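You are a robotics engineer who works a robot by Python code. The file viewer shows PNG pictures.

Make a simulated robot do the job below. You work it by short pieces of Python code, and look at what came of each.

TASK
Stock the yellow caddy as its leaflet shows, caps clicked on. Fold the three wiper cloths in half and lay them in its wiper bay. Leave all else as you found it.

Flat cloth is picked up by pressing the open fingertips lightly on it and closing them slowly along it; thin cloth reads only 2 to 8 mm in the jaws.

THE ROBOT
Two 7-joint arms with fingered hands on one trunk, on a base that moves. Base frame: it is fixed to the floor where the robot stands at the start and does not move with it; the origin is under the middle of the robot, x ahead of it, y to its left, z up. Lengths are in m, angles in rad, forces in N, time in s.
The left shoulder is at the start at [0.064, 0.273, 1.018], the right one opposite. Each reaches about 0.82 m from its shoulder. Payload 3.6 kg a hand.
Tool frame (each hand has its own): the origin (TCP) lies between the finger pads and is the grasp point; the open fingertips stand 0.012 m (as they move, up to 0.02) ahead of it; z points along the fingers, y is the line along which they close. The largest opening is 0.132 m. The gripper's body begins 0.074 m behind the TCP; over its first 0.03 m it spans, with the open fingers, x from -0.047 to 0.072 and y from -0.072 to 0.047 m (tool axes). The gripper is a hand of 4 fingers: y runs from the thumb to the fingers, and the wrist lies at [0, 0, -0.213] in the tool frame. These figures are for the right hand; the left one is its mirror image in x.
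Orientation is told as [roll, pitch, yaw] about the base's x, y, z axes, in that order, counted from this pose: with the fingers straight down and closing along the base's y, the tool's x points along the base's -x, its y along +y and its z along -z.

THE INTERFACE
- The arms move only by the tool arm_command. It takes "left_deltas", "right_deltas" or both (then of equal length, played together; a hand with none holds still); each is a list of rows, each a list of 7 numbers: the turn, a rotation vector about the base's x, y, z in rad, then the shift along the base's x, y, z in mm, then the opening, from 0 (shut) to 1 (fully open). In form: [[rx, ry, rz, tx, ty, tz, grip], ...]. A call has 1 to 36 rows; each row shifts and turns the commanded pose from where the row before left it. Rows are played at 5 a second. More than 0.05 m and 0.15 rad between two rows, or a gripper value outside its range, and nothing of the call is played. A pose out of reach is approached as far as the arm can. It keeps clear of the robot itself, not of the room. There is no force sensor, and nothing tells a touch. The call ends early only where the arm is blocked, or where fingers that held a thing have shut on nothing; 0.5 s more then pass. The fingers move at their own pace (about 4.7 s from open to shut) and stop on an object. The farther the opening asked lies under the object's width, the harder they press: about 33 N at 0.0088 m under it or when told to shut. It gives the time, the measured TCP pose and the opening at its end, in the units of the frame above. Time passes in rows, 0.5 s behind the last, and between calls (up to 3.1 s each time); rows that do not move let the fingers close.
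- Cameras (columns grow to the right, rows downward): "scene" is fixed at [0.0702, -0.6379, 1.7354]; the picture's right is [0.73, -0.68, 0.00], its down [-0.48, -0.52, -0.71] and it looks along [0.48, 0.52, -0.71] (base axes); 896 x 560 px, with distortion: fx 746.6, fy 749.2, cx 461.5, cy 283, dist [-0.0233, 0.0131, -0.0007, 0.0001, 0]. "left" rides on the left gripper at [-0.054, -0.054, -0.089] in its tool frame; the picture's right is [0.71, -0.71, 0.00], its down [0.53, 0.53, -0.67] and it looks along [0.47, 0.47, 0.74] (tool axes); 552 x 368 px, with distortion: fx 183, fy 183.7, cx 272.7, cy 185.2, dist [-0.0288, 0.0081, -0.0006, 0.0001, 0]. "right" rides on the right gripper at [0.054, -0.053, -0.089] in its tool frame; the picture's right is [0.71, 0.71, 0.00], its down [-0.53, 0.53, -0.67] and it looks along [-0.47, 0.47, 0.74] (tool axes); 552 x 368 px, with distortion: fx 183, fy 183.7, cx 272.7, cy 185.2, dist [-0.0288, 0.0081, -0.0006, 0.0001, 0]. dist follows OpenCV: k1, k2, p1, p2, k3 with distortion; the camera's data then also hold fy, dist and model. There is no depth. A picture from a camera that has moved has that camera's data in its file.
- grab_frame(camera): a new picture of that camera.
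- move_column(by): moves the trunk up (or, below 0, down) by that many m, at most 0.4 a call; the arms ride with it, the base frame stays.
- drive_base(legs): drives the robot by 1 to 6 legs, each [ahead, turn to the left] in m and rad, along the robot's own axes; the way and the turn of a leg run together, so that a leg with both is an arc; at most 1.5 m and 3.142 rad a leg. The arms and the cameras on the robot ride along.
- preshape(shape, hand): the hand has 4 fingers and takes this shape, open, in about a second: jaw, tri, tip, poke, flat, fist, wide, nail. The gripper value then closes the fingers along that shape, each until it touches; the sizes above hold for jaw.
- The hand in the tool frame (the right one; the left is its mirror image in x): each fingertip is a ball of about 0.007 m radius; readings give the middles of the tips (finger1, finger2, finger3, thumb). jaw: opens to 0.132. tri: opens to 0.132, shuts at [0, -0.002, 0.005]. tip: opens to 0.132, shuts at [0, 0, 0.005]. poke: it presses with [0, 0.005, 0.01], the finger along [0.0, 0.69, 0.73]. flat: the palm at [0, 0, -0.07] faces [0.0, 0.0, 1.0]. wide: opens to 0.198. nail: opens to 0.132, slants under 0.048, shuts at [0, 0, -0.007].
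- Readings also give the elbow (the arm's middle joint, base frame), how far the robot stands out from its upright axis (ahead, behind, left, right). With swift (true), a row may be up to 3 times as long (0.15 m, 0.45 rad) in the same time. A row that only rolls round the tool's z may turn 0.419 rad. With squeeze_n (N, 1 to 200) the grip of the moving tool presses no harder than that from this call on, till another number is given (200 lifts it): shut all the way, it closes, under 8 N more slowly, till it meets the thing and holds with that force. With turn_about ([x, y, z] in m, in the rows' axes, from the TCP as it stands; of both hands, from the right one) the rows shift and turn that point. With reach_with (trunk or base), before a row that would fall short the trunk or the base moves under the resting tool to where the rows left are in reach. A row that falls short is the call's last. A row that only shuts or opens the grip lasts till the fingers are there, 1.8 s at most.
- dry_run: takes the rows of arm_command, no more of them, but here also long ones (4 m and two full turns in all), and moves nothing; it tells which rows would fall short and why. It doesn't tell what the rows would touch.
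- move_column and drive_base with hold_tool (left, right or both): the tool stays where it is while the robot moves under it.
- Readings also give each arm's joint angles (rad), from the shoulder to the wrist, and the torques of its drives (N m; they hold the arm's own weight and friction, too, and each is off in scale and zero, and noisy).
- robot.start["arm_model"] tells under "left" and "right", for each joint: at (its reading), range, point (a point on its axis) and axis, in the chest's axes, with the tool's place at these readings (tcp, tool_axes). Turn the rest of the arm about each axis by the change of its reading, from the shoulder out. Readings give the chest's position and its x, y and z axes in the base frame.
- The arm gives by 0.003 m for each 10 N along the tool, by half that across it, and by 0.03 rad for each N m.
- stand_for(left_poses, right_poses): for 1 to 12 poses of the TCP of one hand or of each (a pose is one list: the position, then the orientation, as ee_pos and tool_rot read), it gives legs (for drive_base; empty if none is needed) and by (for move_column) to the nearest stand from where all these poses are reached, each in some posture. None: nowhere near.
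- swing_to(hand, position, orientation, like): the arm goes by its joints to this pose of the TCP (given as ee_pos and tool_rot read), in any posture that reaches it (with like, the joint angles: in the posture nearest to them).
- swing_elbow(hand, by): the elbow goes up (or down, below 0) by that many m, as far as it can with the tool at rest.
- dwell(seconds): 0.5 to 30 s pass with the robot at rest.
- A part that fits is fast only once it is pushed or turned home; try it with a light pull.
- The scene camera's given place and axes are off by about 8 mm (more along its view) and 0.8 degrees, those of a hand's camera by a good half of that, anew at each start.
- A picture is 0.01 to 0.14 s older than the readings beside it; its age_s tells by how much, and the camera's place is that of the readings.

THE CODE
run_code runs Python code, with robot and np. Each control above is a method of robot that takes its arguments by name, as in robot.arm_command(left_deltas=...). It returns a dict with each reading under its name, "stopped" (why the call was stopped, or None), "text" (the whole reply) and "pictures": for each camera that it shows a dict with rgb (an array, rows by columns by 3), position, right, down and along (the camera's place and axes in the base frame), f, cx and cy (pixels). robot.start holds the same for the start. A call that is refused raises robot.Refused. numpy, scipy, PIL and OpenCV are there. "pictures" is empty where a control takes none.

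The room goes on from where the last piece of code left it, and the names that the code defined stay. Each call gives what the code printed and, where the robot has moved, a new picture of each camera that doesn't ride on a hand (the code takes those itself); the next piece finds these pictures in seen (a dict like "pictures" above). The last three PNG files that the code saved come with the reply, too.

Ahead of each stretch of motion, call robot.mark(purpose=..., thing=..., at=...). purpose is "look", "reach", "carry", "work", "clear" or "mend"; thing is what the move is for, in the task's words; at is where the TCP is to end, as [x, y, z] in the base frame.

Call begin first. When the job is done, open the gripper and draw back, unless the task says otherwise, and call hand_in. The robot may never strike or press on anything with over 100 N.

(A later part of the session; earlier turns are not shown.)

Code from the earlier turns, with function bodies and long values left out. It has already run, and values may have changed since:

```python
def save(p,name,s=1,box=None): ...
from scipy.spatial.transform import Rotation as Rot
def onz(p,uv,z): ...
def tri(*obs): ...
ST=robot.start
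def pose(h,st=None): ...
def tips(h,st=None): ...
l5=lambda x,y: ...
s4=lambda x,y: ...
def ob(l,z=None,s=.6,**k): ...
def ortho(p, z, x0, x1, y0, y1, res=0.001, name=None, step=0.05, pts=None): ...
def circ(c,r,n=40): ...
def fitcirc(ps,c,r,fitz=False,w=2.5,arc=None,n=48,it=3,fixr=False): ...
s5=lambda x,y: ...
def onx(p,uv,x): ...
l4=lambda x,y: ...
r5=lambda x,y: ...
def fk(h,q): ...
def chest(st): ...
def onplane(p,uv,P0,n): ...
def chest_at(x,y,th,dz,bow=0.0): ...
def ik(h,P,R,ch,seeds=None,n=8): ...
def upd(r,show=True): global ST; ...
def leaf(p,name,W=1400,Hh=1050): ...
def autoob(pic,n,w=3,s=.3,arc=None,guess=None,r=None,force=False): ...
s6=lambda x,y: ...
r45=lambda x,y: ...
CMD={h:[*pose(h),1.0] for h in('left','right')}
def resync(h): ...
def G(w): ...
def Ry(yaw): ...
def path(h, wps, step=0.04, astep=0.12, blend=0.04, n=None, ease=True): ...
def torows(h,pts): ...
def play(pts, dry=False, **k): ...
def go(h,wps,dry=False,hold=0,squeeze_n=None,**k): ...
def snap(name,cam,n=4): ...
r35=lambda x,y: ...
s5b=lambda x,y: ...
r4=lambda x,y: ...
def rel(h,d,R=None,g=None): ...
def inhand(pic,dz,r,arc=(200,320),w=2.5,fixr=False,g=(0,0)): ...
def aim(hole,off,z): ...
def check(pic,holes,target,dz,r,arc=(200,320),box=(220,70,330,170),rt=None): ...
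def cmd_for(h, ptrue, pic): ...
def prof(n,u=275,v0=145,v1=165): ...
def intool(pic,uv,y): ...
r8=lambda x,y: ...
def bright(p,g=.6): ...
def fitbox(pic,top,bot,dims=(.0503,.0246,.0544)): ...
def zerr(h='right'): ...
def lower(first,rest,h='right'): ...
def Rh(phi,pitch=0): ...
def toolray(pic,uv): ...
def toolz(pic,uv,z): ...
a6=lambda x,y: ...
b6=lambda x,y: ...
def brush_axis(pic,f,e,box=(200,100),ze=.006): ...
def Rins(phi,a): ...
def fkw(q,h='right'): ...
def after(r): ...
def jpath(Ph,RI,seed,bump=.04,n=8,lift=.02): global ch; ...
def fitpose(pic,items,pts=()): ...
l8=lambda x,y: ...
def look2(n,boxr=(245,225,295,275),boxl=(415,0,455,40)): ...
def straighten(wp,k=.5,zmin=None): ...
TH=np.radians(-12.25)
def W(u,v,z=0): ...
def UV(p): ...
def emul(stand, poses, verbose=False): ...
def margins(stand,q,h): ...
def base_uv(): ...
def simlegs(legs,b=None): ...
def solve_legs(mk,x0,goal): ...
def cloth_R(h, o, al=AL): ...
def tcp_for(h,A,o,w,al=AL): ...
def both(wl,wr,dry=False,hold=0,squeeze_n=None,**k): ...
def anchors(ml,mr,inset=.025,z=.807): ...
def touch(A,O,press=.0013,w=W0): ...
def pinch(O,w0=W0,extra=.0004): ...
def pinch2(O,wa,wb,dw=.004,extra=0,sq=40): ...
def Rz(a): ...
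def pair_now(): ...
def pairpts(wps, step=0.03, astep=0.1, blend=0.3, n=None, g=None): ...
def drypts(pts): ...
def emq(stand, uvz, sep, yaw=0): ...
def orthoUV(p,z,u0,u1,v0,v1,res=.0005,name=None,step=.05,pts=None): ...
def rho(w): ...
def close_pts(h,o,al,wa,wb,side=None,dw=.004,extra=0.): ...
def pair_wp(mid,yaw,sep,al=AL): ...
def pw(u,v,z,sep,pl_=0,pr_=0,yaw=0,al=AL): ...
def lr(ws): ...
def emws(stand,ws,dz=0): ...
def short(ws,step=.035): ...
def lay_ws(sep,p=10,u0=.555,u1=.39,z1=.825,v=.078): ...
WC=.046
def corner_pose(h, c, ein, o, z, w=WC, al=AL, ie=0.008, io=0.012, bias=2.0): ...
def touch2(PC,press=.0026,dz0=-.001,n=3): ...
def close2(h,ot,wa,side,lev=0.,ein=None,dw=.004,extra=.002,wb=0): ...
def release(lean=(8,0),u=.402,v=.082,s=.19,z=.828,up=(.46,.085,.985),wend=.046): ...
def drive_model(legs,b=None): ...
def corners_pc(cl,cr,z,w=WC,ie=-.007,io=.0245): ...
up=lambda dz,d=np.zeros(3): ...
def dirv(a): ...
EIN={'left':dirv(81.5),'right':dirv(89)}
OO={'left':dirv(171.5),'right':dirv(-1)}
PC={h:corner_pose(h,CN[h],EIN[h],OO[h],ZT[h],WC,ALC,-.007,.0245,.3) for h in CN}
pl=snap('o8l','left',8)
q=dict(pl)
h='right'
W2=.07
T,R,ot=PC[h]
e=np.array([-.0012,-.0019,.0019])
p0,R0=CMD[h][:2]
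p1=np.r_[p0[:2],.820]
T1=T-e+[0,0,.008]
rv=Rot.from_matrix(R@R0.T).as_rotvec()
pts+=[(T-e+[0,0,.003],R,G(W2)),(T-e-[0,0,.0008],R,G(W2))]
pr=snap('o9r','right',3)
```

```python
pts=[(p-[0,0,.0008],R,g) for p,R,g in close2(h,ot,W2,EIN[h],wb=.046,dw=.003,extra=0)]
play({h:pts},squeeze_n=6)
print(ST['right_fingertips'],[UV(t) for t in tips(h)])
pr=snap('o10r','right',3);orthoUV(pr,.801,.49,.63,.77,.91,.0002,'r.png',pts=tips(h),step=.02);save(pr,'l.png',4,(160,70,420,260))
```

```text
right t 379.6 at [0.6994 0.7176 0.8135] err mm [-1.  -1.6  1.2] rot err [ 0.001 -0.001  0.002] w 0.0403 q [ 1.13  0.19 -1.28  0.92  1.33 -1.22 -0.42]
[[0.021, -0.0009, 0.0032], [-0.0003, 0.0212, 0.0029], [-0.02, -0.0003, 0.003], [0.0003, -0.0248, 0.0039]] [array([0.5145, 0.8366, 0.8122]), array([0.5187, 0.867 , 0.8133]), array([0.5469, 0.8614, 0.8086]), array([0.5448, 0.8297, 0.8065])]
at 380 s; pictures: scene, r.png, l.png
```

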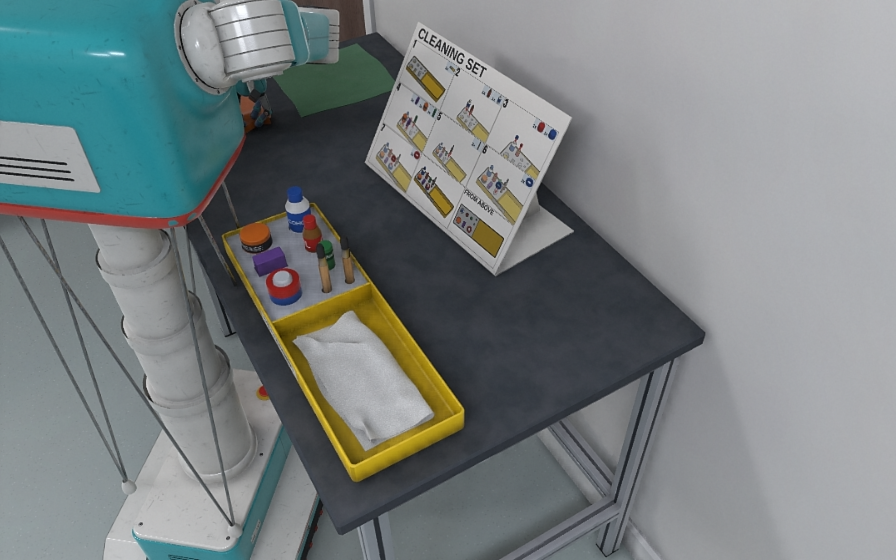

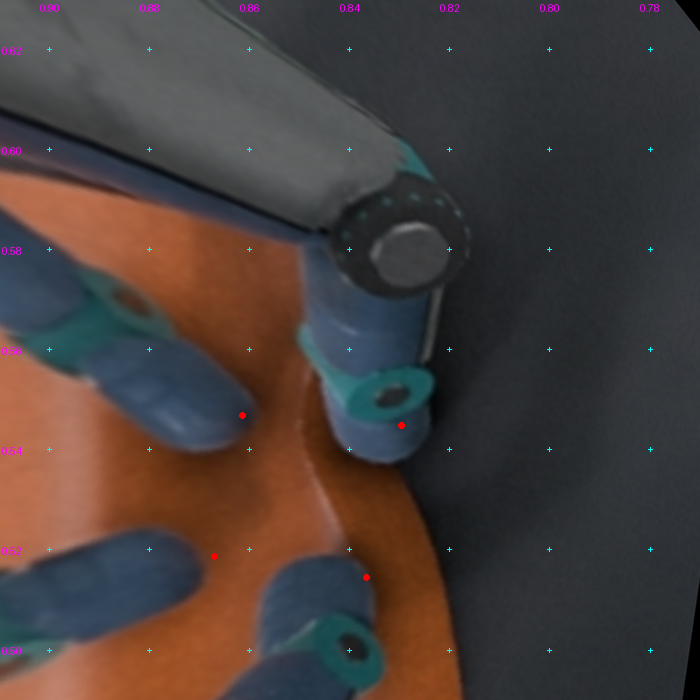

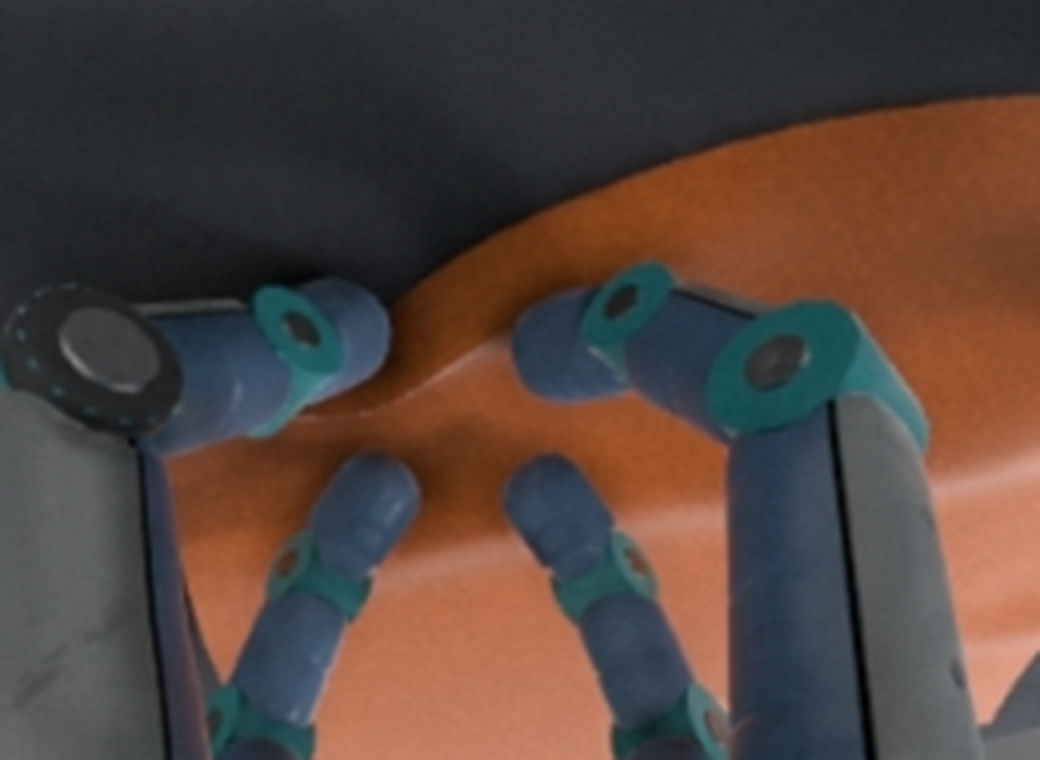

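```python
play({h:close2(h,ot,.046,EIN[h]*.6,dw=.004,extra=.001)},squeeze_n=20)
print(ST['right_fingertips'],[UV(t) for t in tips(h)],ST['left_gripper_width'],UV(pose('left')[0]),UV(pose('right')[0]))
pr=snap('o11r','right',2);save(pr,'r.png',2)
```

```text
right t 382.3 at [0.7123 0.7208 0.8127] err mm [-3.8 -1.3  3.6] rot err [0.001 0.004 0.003] w 0.0189 q [ 1.14  0.17 -1.26  0.83  1.35 -1.22 -0.5 ]
[[0.0064, 0.0001, -0.0009], [-0.0005, 0.0061, 0.0005], [-0.0068, 0.0, -0.0004], [0.0002, -0.011, 0.0022]] [array([0.5381, 0.8518, 0.8142]), array([0.5399, 0.8607, 0.8129]), array([0.5486, 0.8595, 0.8124]), array([0.549 , 0.8467, 0.8091])] 0.0125 [0.3616 0.8491 0.812 ] [0.5431 0.8555 0.8127]
at 382 s; pictures: scene, r.png
```

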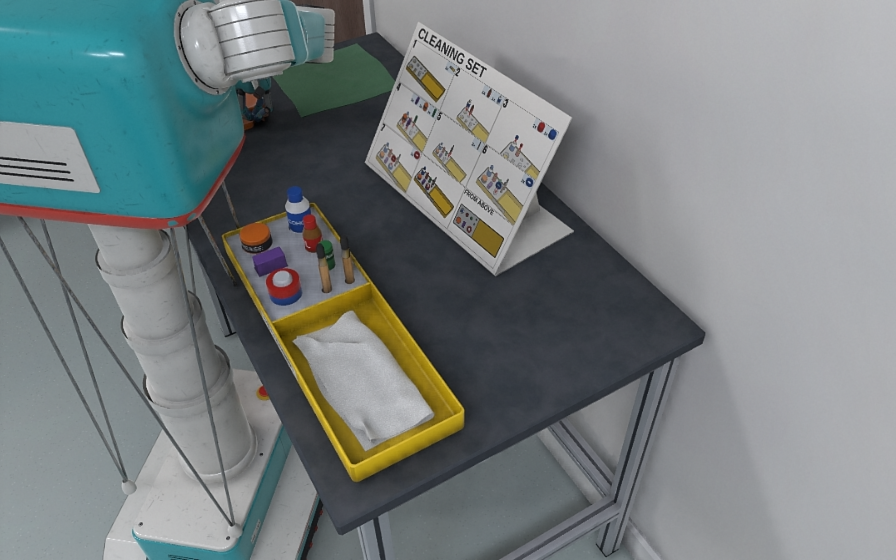

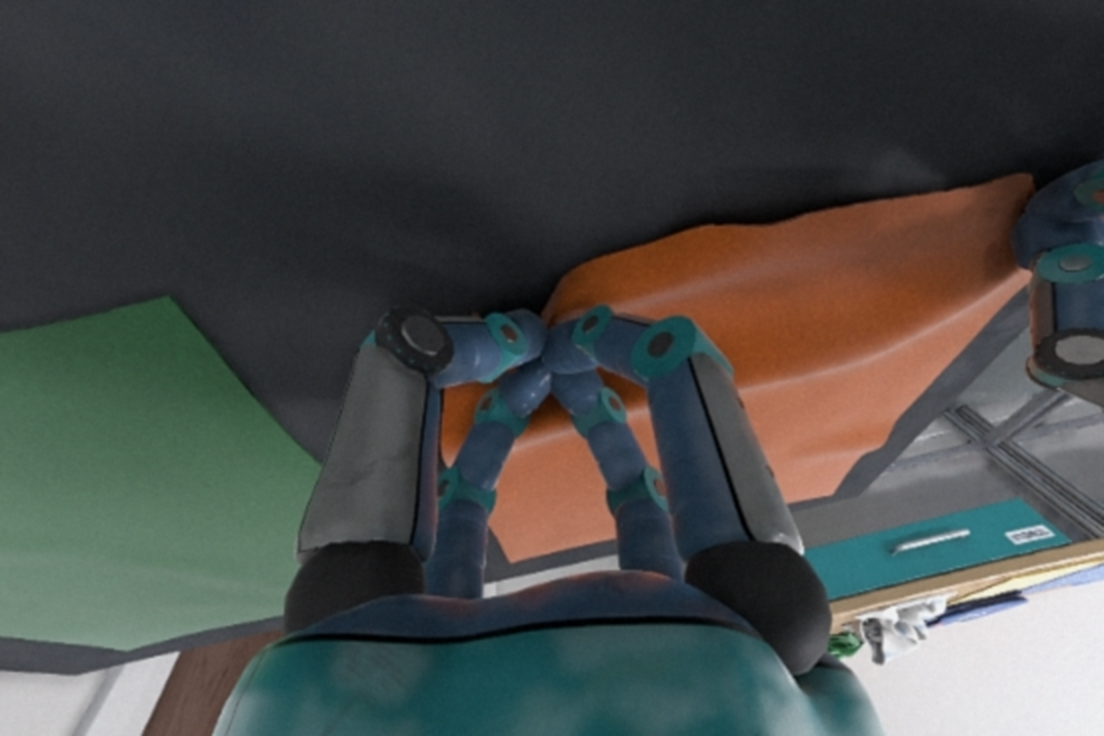

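```python
def pwy(u,v,z,sep,yawdeg): return pair_wp(W(u,v,z),TH+np.radians(yawdeg),sep)
s=.176
ws=[pwy(.452,.856,.85,s,91),pwy(.452,.85,.96,s,90),pwy(.46,.795,1.175,s,86)]
res=short(ws,.028);print(res)
for legs in([[-.05,-.3],[0,-1.28]],[[-.075,-.3],[0,-1.28]],[[-.085,-.5],[0,-1.08]],[[-.07,0],[0,-1.58]]): print(legs,drive_model(legs))
if res[1][0].startswith('every'):
    robot.mark(purpose='carry',thing='orange wiper cloth',at=ws[-1][1][0].tolist())
    both(*lr(ws),step=.026,blend=.02)
    print(ST['left_fingertips'],ST['right_fingertips'],ST['right_elbow'])
    pl=snap('o12l','left',1);pr=snap('o12r','right',1);save(pr,'r.png',2);save(pl,'l.png',2)
```

```text
(15, ['every row is in reach'])
[[-0.05, -0.3], [0, -1.28]] [  0.1837   0.5154 -40.4621]
[[-0.075, -0.3], [0, -1.28]] [  0.165    0.4989 -40.4621]
[[-0.085, -0.5], [0, -1.08]] [  0.1528   0.4993 -40.4621]
[[-0.07, 0], [0, -1.58]] [  0.1761   0.4948 -40.4621]
left t 386.5 at [0.5329 0.7028 1.1761] err mm [-0.8 -1.1  1.1] rot err [-0.004 -0.001 -0.001] w 0.0122 q [ 1.85  0.86 -1.27  2.05 -1.24  1.43  1.43]
right t 386.5 at [0.7009 0.6533 1.1758] err mm [-1.8 -1.4  0.8] rot err [ 0.001 -0.    -0.001] w 0.0176 q [ 1.61  0.63 -1.02  1.49  1.79 -1.77 -0.16]
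[[-0.0065, 0.0004, 0.0015], [0.0, 0.0069, 0.0028], [0.0062, 0.0004, 0.0023], [0.0002, -0.0036, -0.0003]] [[0.0053, -0.0003, 0.0005], [-0.0001, 0.0057, 0.001], [-0.0076, -0.0001, 0.0009], [0.0002, -0.011, 0.0022]] [0.7849, 0.372, 1.3062]
at 387 s; pictures: scene, r.png, l.png
```

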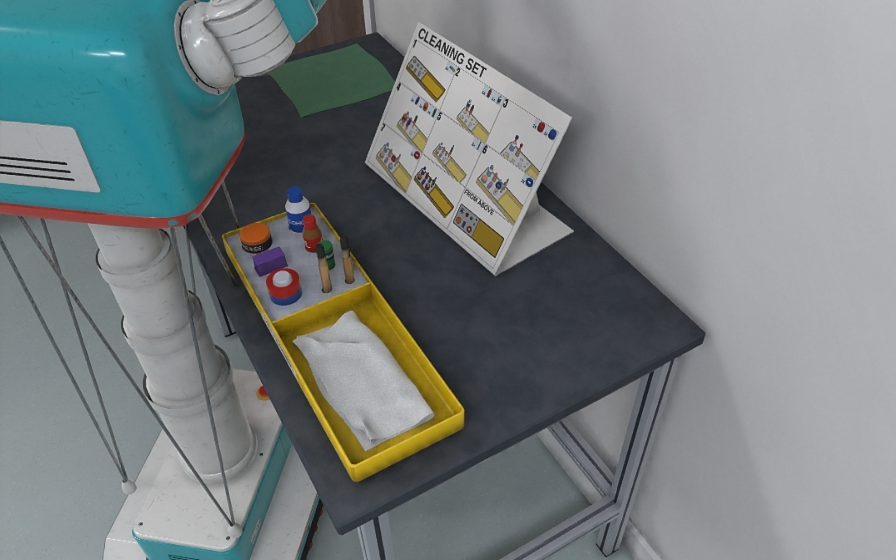

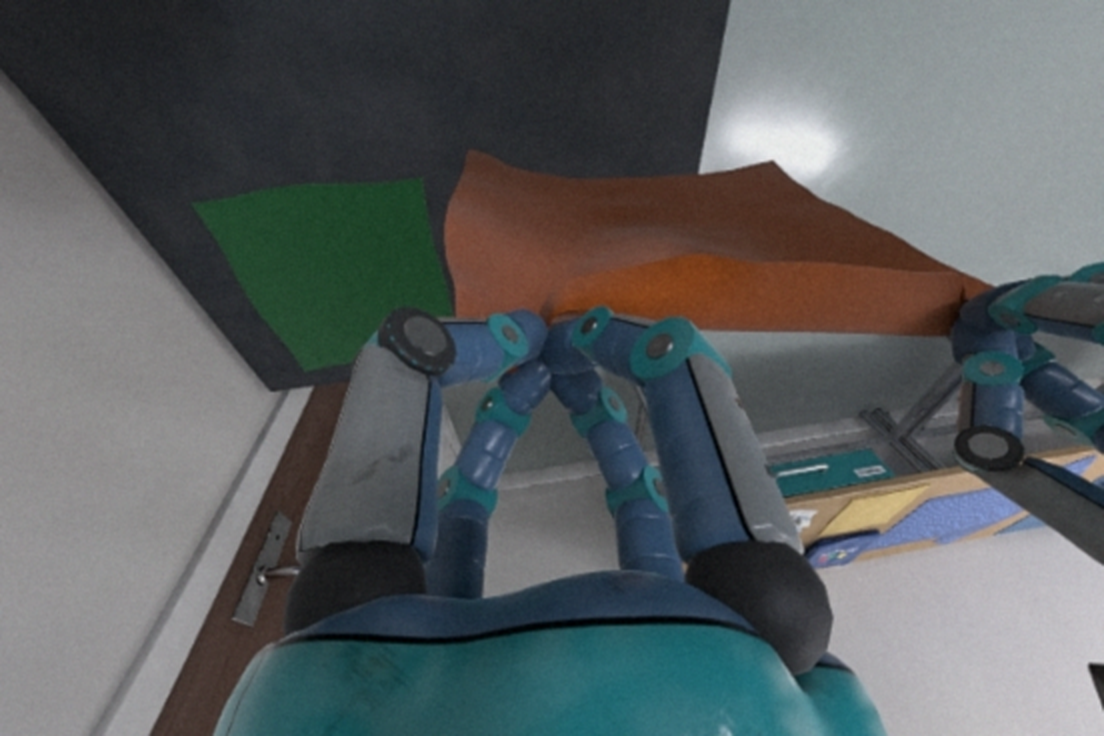

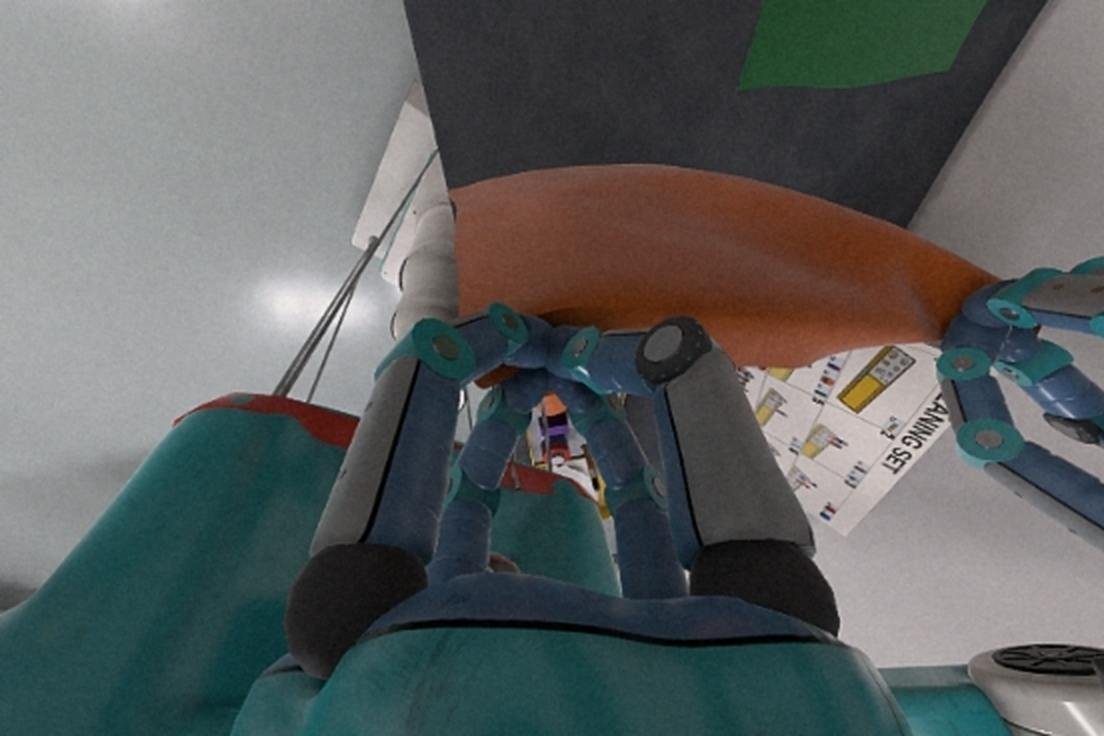

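```python
robot.mark(purpose='carry',thing='orange wiper cloth',at=W(.40,-.01,1.09).tolist())
r=robot.drive_base(legs=[[-.078,0],[0,-1.57]]);after(r);print(base_uv(),UV(CMD['left'][0]),UV(CMD['right'][0]),ST['left_gripper_width'],ST['right_gripper_width'])
s=.176
plan=[pw(.43,.085,1.17,s,4,0),pw(.392,.08,1.08,s,12,0),pw(.392,.08,1.03,s,12,0),pw(.42,.08,1.013,s,10,-1),pw(.53,.08,.91,s,0,-12),pw(.455,.08,.88,s,5,-4),pw(.415,.08,.835,s,6,0)]
print(short(plan,.035))
pl=snap('o13l','left',1);pr=snap('o13r','right',1);save(pr,'r.png',2);save(pl,'l.png',2)
```

```text
stopped None [0.2935, 0.4276, -0.909] [0.298, 0.4255, 1.2392]
left [0.5667, 0.1964, 1.176] [-0.103, 0.103, 0.496] [1.85, 0.853, -1.272, 2.049, -1.243, 1.426, 1.436]
right [0.5172, 0.0273, 1.1766] [0.096, 0.098, -1.059] [1.604, 0.637, -1.019, 1.496, 1.794, -1.773, -0.171]
[  0.1961   0.4801 -39.8319] [0.5121 0.3122 1.176 ] [0.4996 0.1364 1.1766] 0.0115 0.0166
(18, ['every row is in reach'])
at 393 s; pictures: scene, r.png, l.png
```

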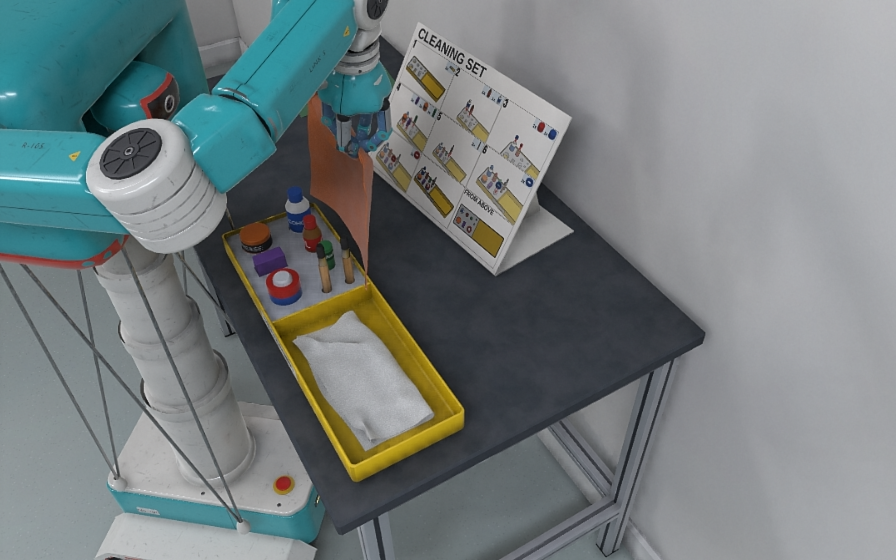

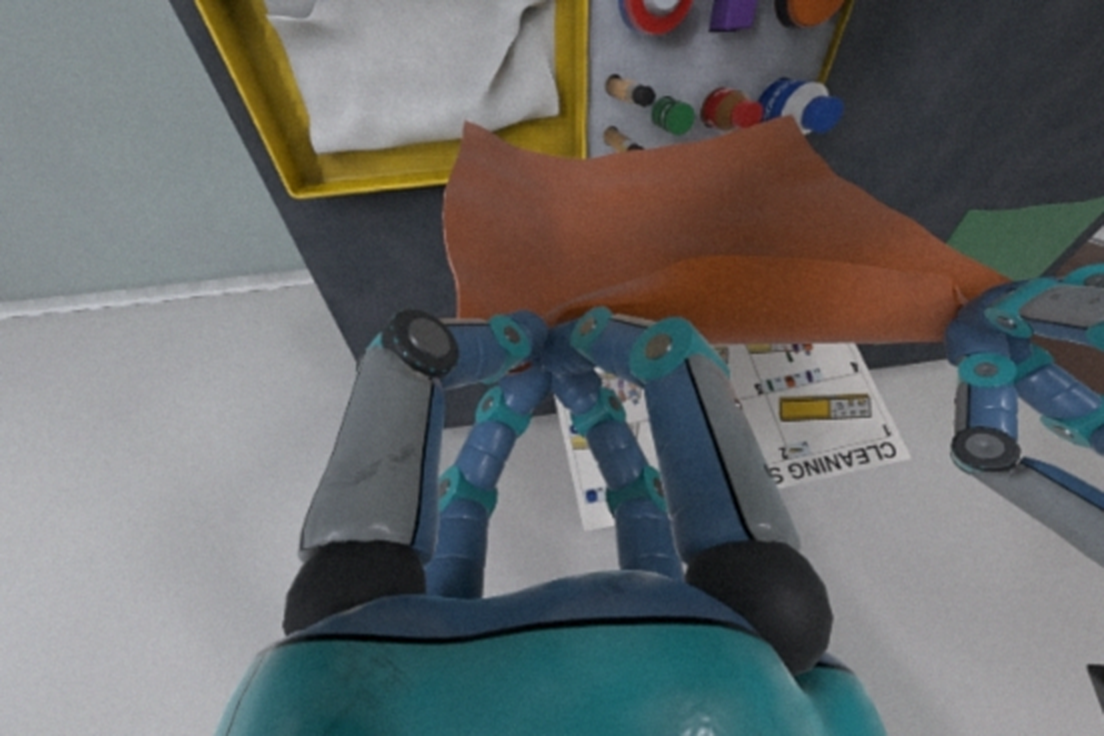

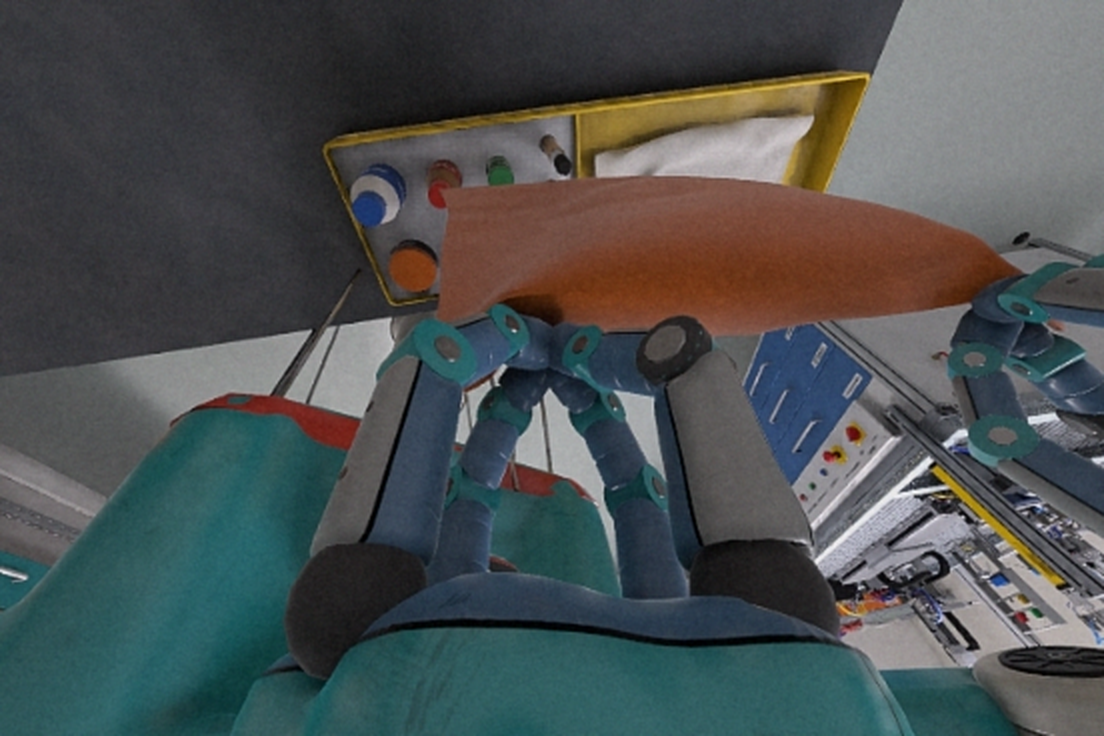

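```python
ws=[pw(.43,.085,1.172,s,4,0),pw(.40,.08,1.09,s,11,0)]
both(*lr(ws),step=.022,blend=.02)
print(base_uv())
pl=snap('o14l','left',1);pr=snap('o14r','right',1);ps=snap('o14s','scene',1)
save(pr,'r.png',3,(150,0,552,200));save(ps,'s.png',5,(250,270,470,490));save(pl,'l.png',3,(120,0,552,200))
```

```text
left t 398.7 at [0.4244 0.0755 1.0891] err mm [-2.1 -3.8 -0.9] rot err [ 0.003 -0.003 -0.003] w 0.0115 q [ 1.79  0.29 -1.37  1.55 -1.32  1.24  1.51]
right t 398.7 at [ 0.3878 -0.0957  1.0887] err mm [-1.4 -3.  -1.3] rot err [ 0.001  0.001 -0.003] w 0.0166 q [ 1.34  1.05 -1.08  1.67  1.75 -1.65 -0.56]
[  0.1962   0.4787 -39.7173]
at 399 s; pictures: scene, r.png, s.png, l.png
```

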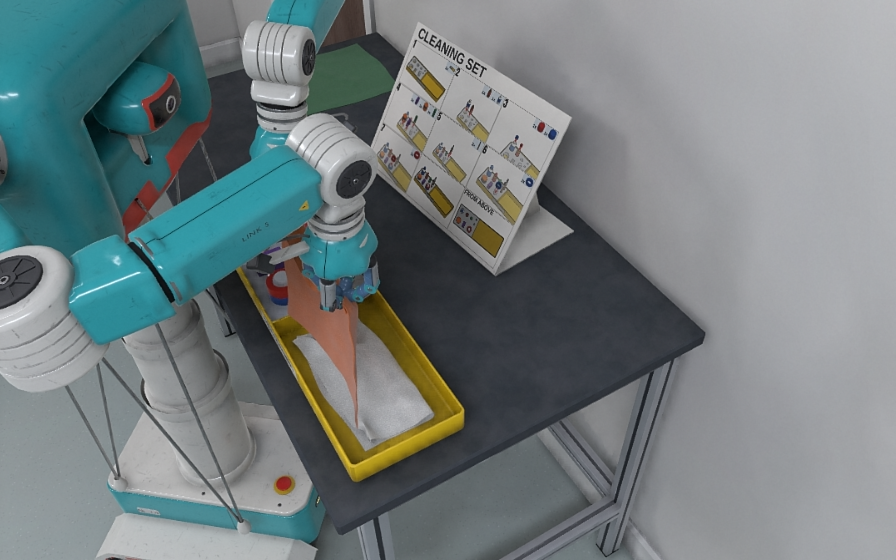

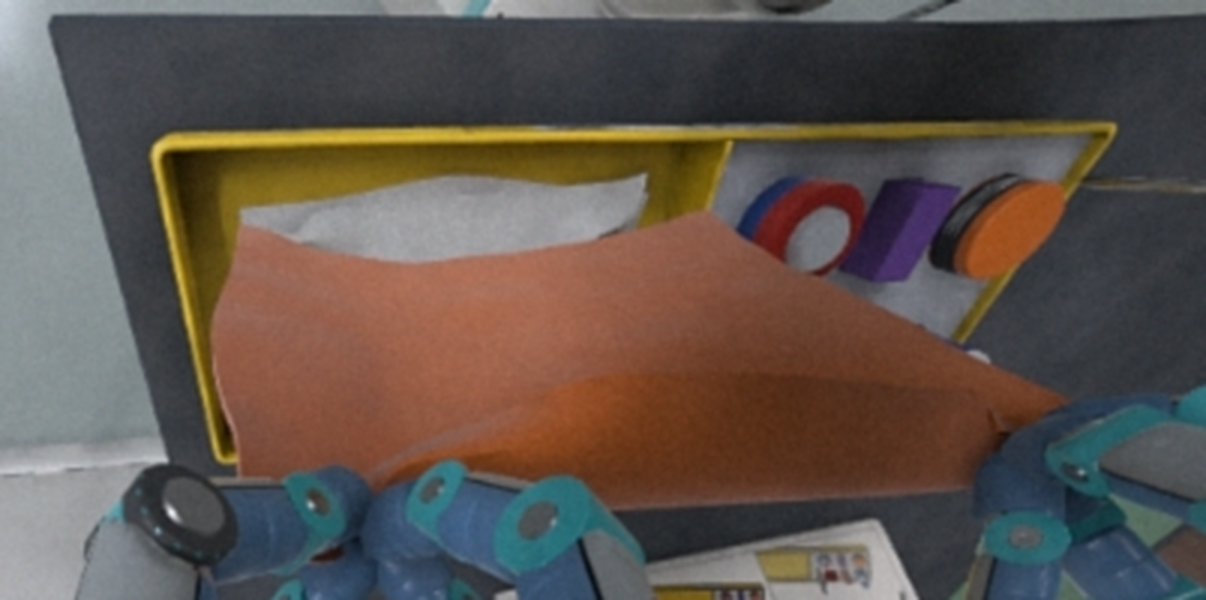

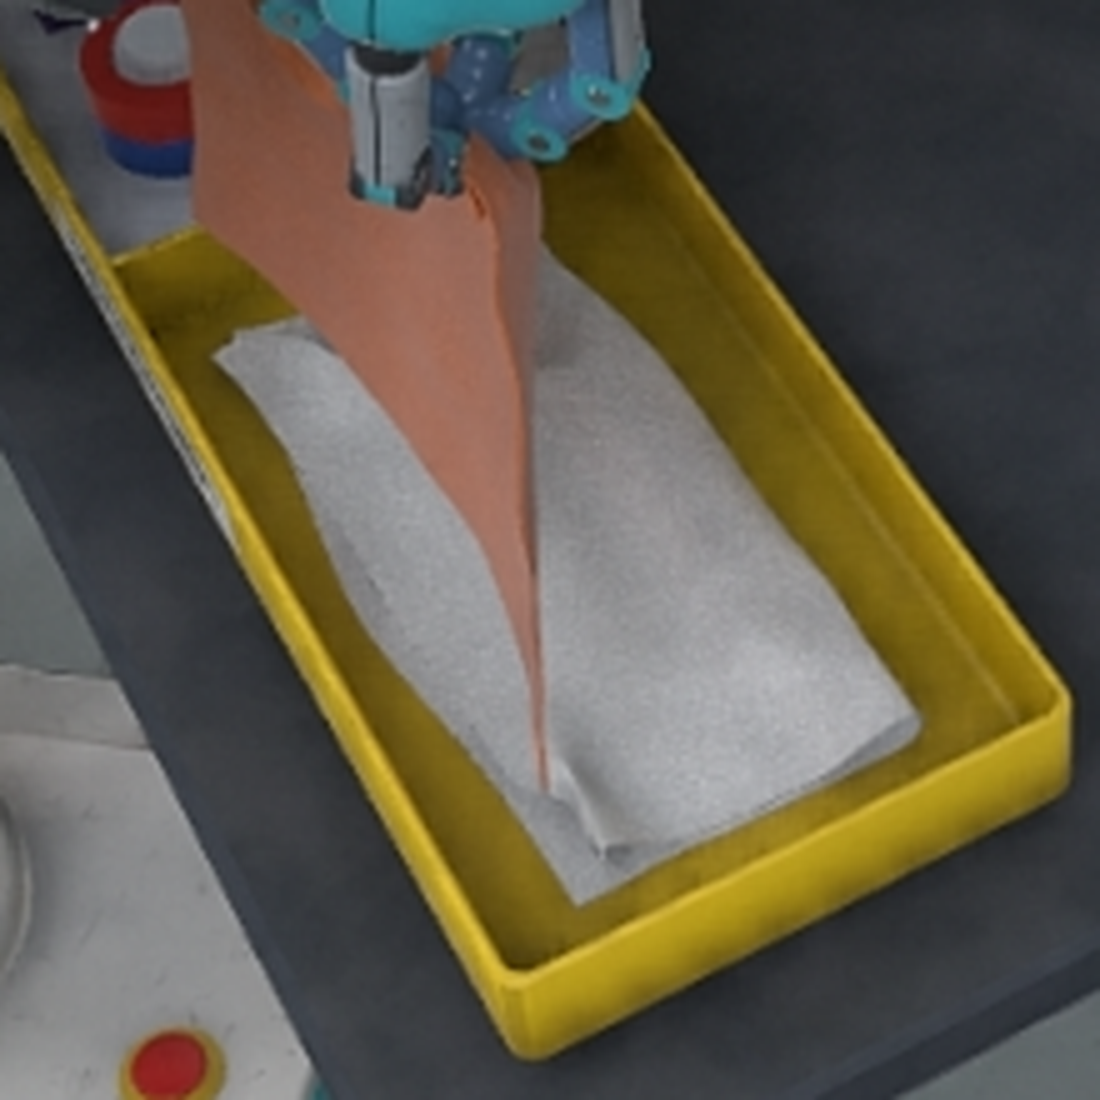

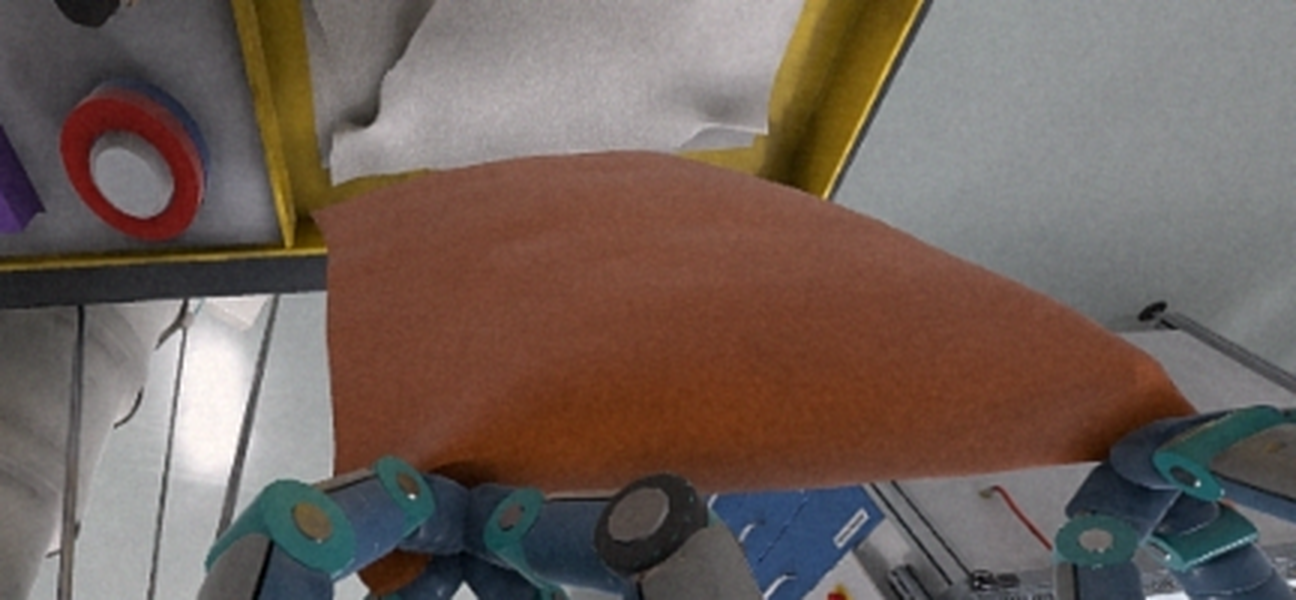

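```python
R_=lambda x,y:(150+x/3,y/3);S_=lambda x,y:(250+x/5,270+y/5);L_=lambda x,y:(120+x/3,y/3)
X,e=tri((pr,R_(242,224)),(ps,S_(546,796)));print('right corner',UV(X),e)
X,e=tri((pr,R_(708,209)),(ps,S_(194,218)),(pl,L_(310,213)));print('left corner',UV(X),e)
print('mid edge at z.87',UV(onz(pr,R_(420,264),.872)))
print('rim front right inner',UV(onz(pr,R_(163,152),.841)),'divider front',UV(onz(pr,R_(728,141),.841)),UV(onz(pl,L_(293,247),.841)))
print('white under corner',UV(onz(pr,R_(241,209),.809)),'white top left',UV(onz(pr,R_(647,173),.811)),UV(onz(pl,L_(331,185),.811)))
print(UV(pose('left')[0]),UV(pose('right')[0]))
```

```text
right corner [ 0.3815 -0.0425  0.8669] [0.0005, 0.0005]
left corner [0.3803 0.2057 0.8666] [0.0027, 0.0021, 0.0006]
mid edge at z.87 [0.4023 0.0457 0.872 ]
rim front right inner [ 0.3551 -0.077   0.841 ] divider front [0.3548 0.22   0.841 ] [0.3542 0.221  0.841 ]
white under corner [ 0.3855 -0.0453  0.809 ] white top left [0.3727 0.1958 0.811 ] [0.373  0.1978 0.811 ]
[0.3987 0.1638 1.0891] [ 0.3993 -0.0112  1.0887]
at 399 s; pictures: none, as the robot has not moved
```

```python
vv=.077;s=.178
ws=[pw(.399,vv,1.041,s,11,0),pw(.426,vv,1.023,s,9,-1),pw(.478,vv,.976,s,4,-6),pw(.53,vv,.918,s,0,-12)]
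robot.mark(purpose='work',thing='orange wiper cloth',at=ws[-1][1][0].tolist())
both(*lr(ws),step=.014,blend=.012)
pl=snap('o15l','left',2);pr=snap('o15r','right',2);ps=snap('o15s','scene',3)
save(pr,'l.png',2);orthoUV(ps,.813,.33,.56,-.10,.26,.0004,'s.png')
```

```text
left t 403.5 at [0.5518 0.0465 0.9173] err mm [-1.4 -3.3 -0.7] rot err [ 0.003  0.001 -0.002] w 0.0115 q [ 1.54  0.29 -1.65  1.36 -1.6   1.07  1.3 ]
right t 403.5 at [ 0.5147 -0.1269  0.9168] err mm [-0.7 -2.7 -1.2] rot err [ 0.002 -0.003  0.003] w 0.0163 q [ 1.17  0.64 -1.17  1.17  1.48 -1.23 -0.8 ]
at 404 s; pictures: scene, l.png, s.png
```

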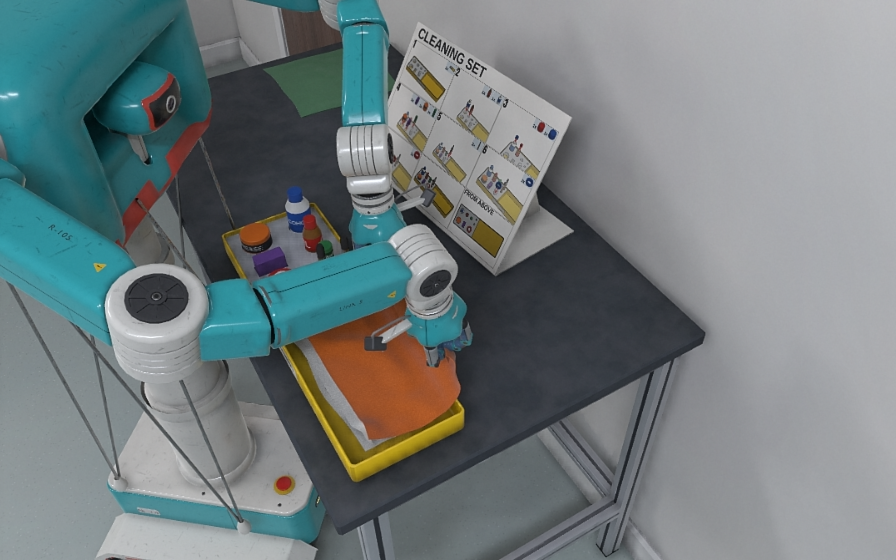

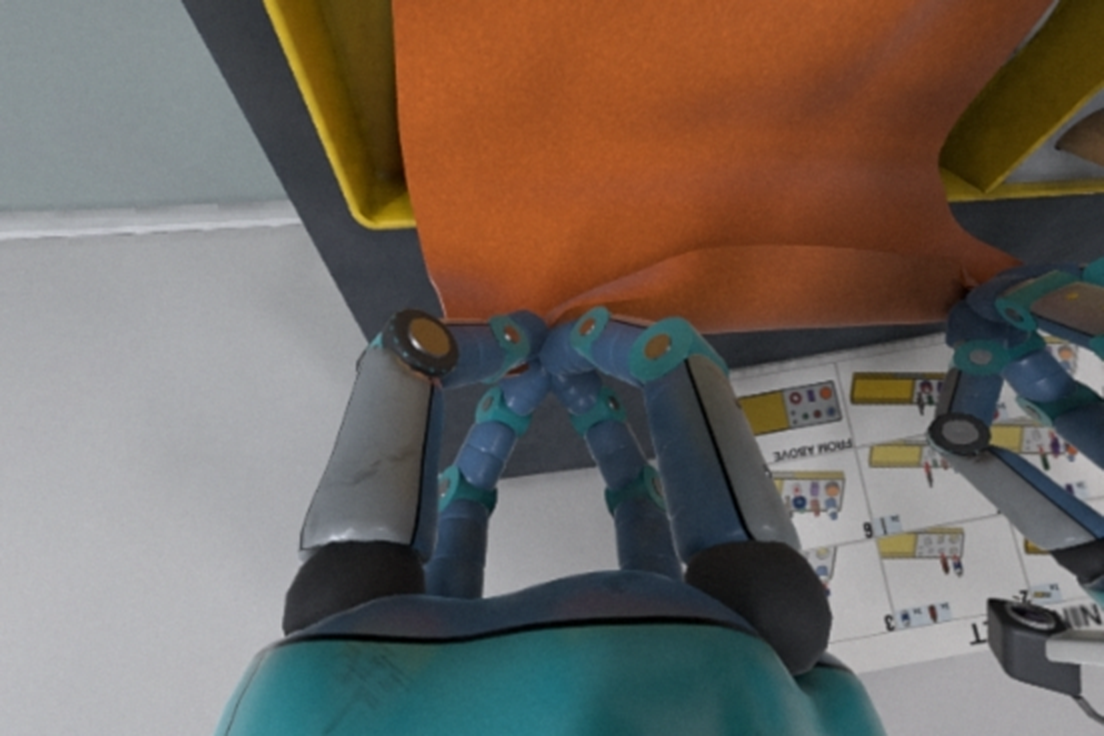

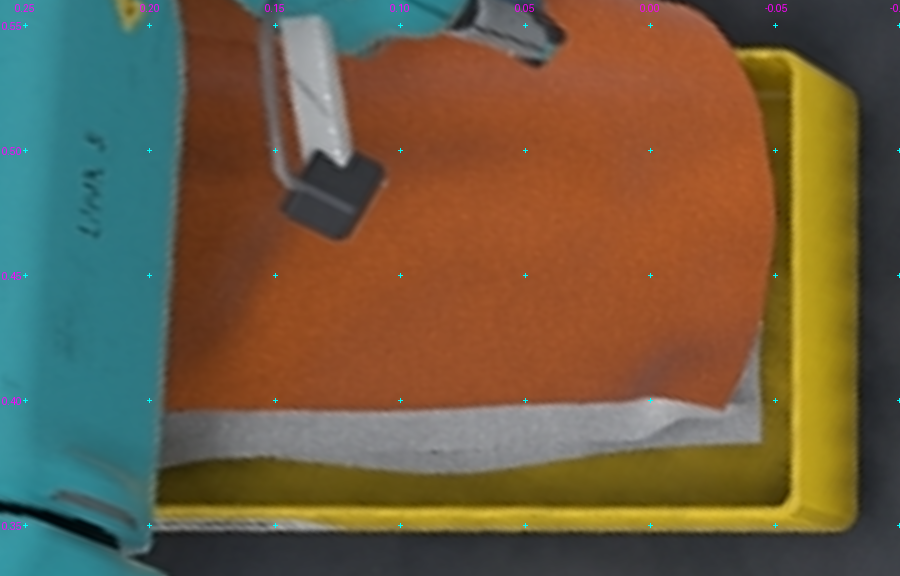

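```python
s=.18
ws=[pw(.492,vv,.912,s,2,-8),pw(.452,vv,.888,s,5,-4),pw(.422,vv,.857,s,6,0),pw(.414,vv,.836,s,7,0)]
res=short(ws,.015);print(res)
robot.mark(purpose='work',thing='orange wiper cloth',at=ws[-1][1][0].tolist())
both(*lr(ws),step=.014,blend=.012)
pl=snap('o16l','left',2);pr=snap('o16r','right',2);ps=snap('o16s','scene',2)
save(pr,'r.png',2);save(pl,'l.png',2);orthoUV(ps,.815,.33,.56,-.10,.26,.0004,'s.png')
```

```text
(11, ['every row is in reach'])
left t 406.5 at [0.4383 0.0721 0.8355] err mm [-1.7 -3.3 -0.5] rot err [ 0.002 -0.009 -0.004] w 0.0115 q [ 1.41  0.05 -1.71  1.28 -1.7   0.96  1.46]
right t 406.5 at [ 0.4    -0.1027  0.8347] err mm [-1.8 -2.2 -1.3] rot err [ 0.003 -0.    -0.001] w 0.016 q [ 1.    0.78 -1.25  1.37  1.42 -1.26 -0.73]
at 406 s; pictures: scene, r.png, l.png, s.png
```

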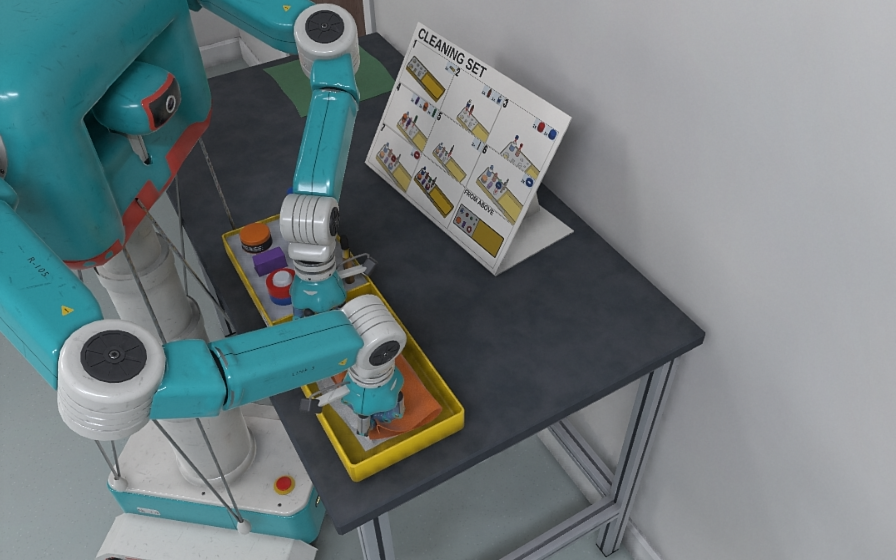

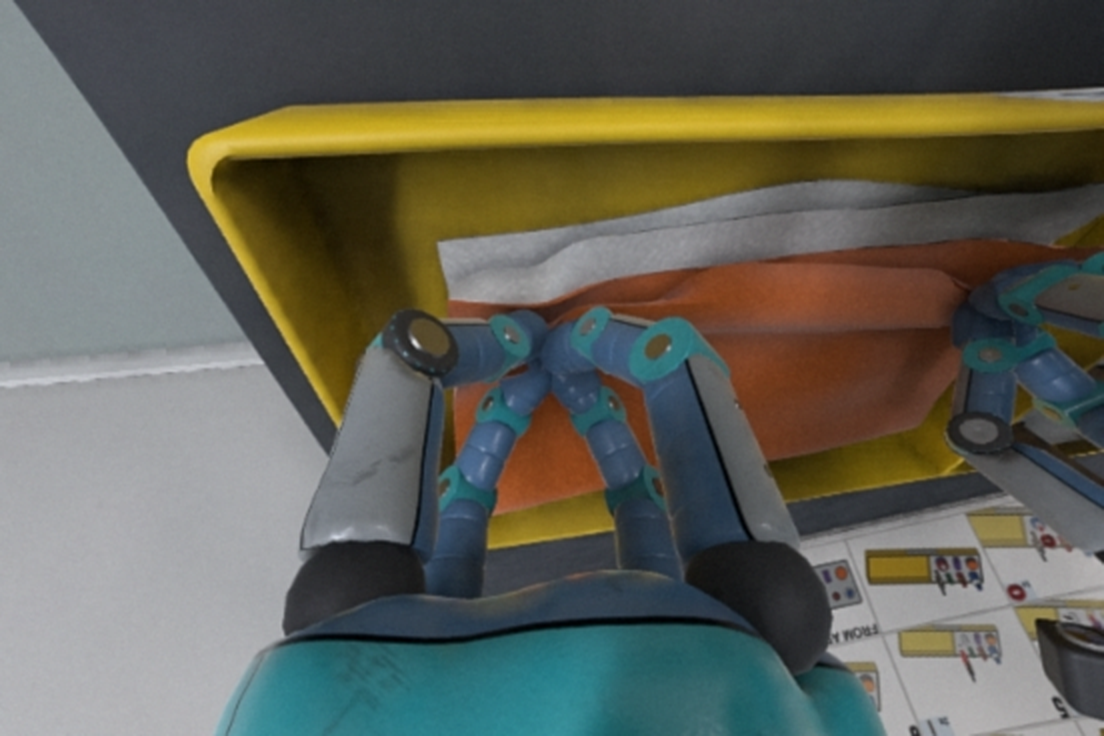

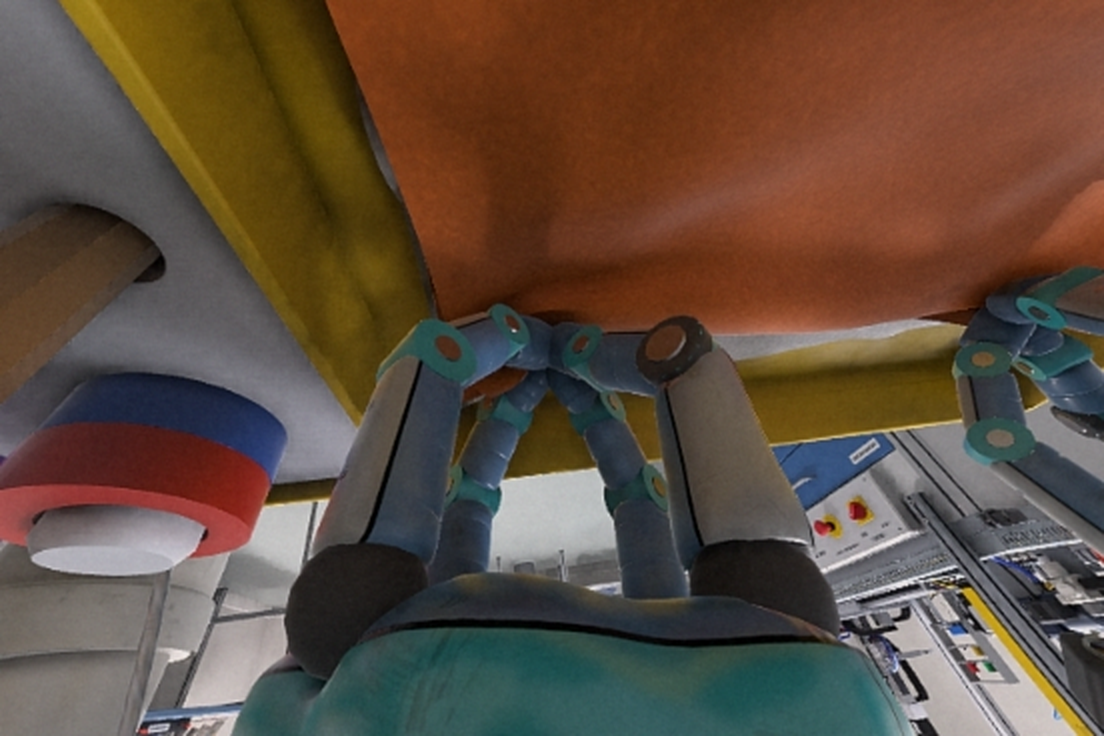

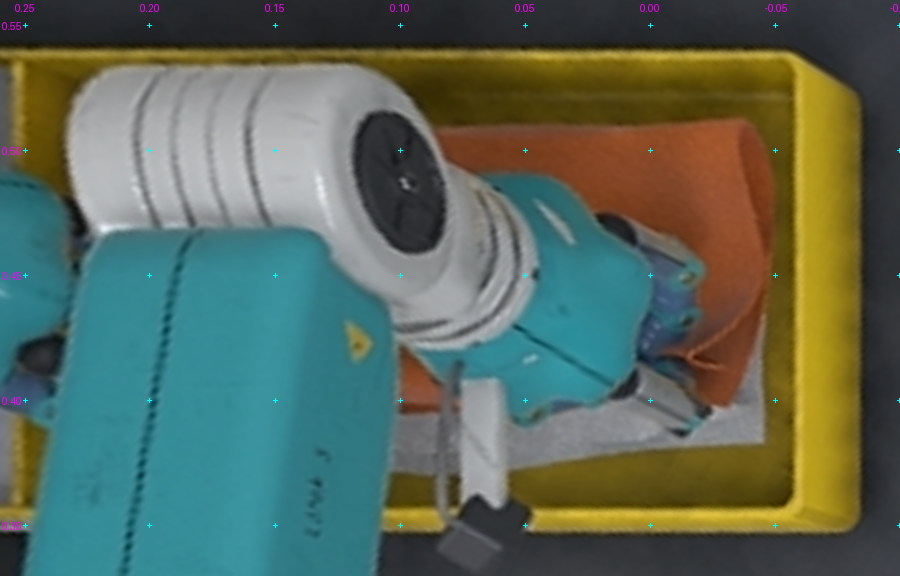

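```python
robot.mark(purpose='clear',thing='orange wiper cloth',at=W(.47,0,.99).tolist())
release(lean=(7,0),u=.414,v=vv,s=.18,z=.836,up=(.47,.095,.99),wend=.07)
pl=snap('o17l','left',4);pr=snap('o17r','right',4);ps=snap('o17s','scene',4)
for p,n in((pl,'l'),(pr,'r'),(ps,'s')): orthoUV(p,.817,.33,.56,-.10,.26,.0004,n+'.png')
```

```text
left t 410.7 at [0.497  0.0781 0.9894] err mm [-1.6 -3.  -0.6] rot err [ 0.005  0.002 -0.002] w 0.0691 q [ 1.68  0.32 -1.58  1.61 -1.57  1.16  1.52]
right t 410.7 at [ 0.4585 -0.0984  0.9883] err mm [-1.9 -3.6 -1.7] rot err [ 0.005 -0.004 -0.001] w 0.0701 q [ 1.25  0.77 -1.16  1.4   1.58 -1.52 -0.63]
at 411 s; pictures: scene, l.png, r.png, s.png
```

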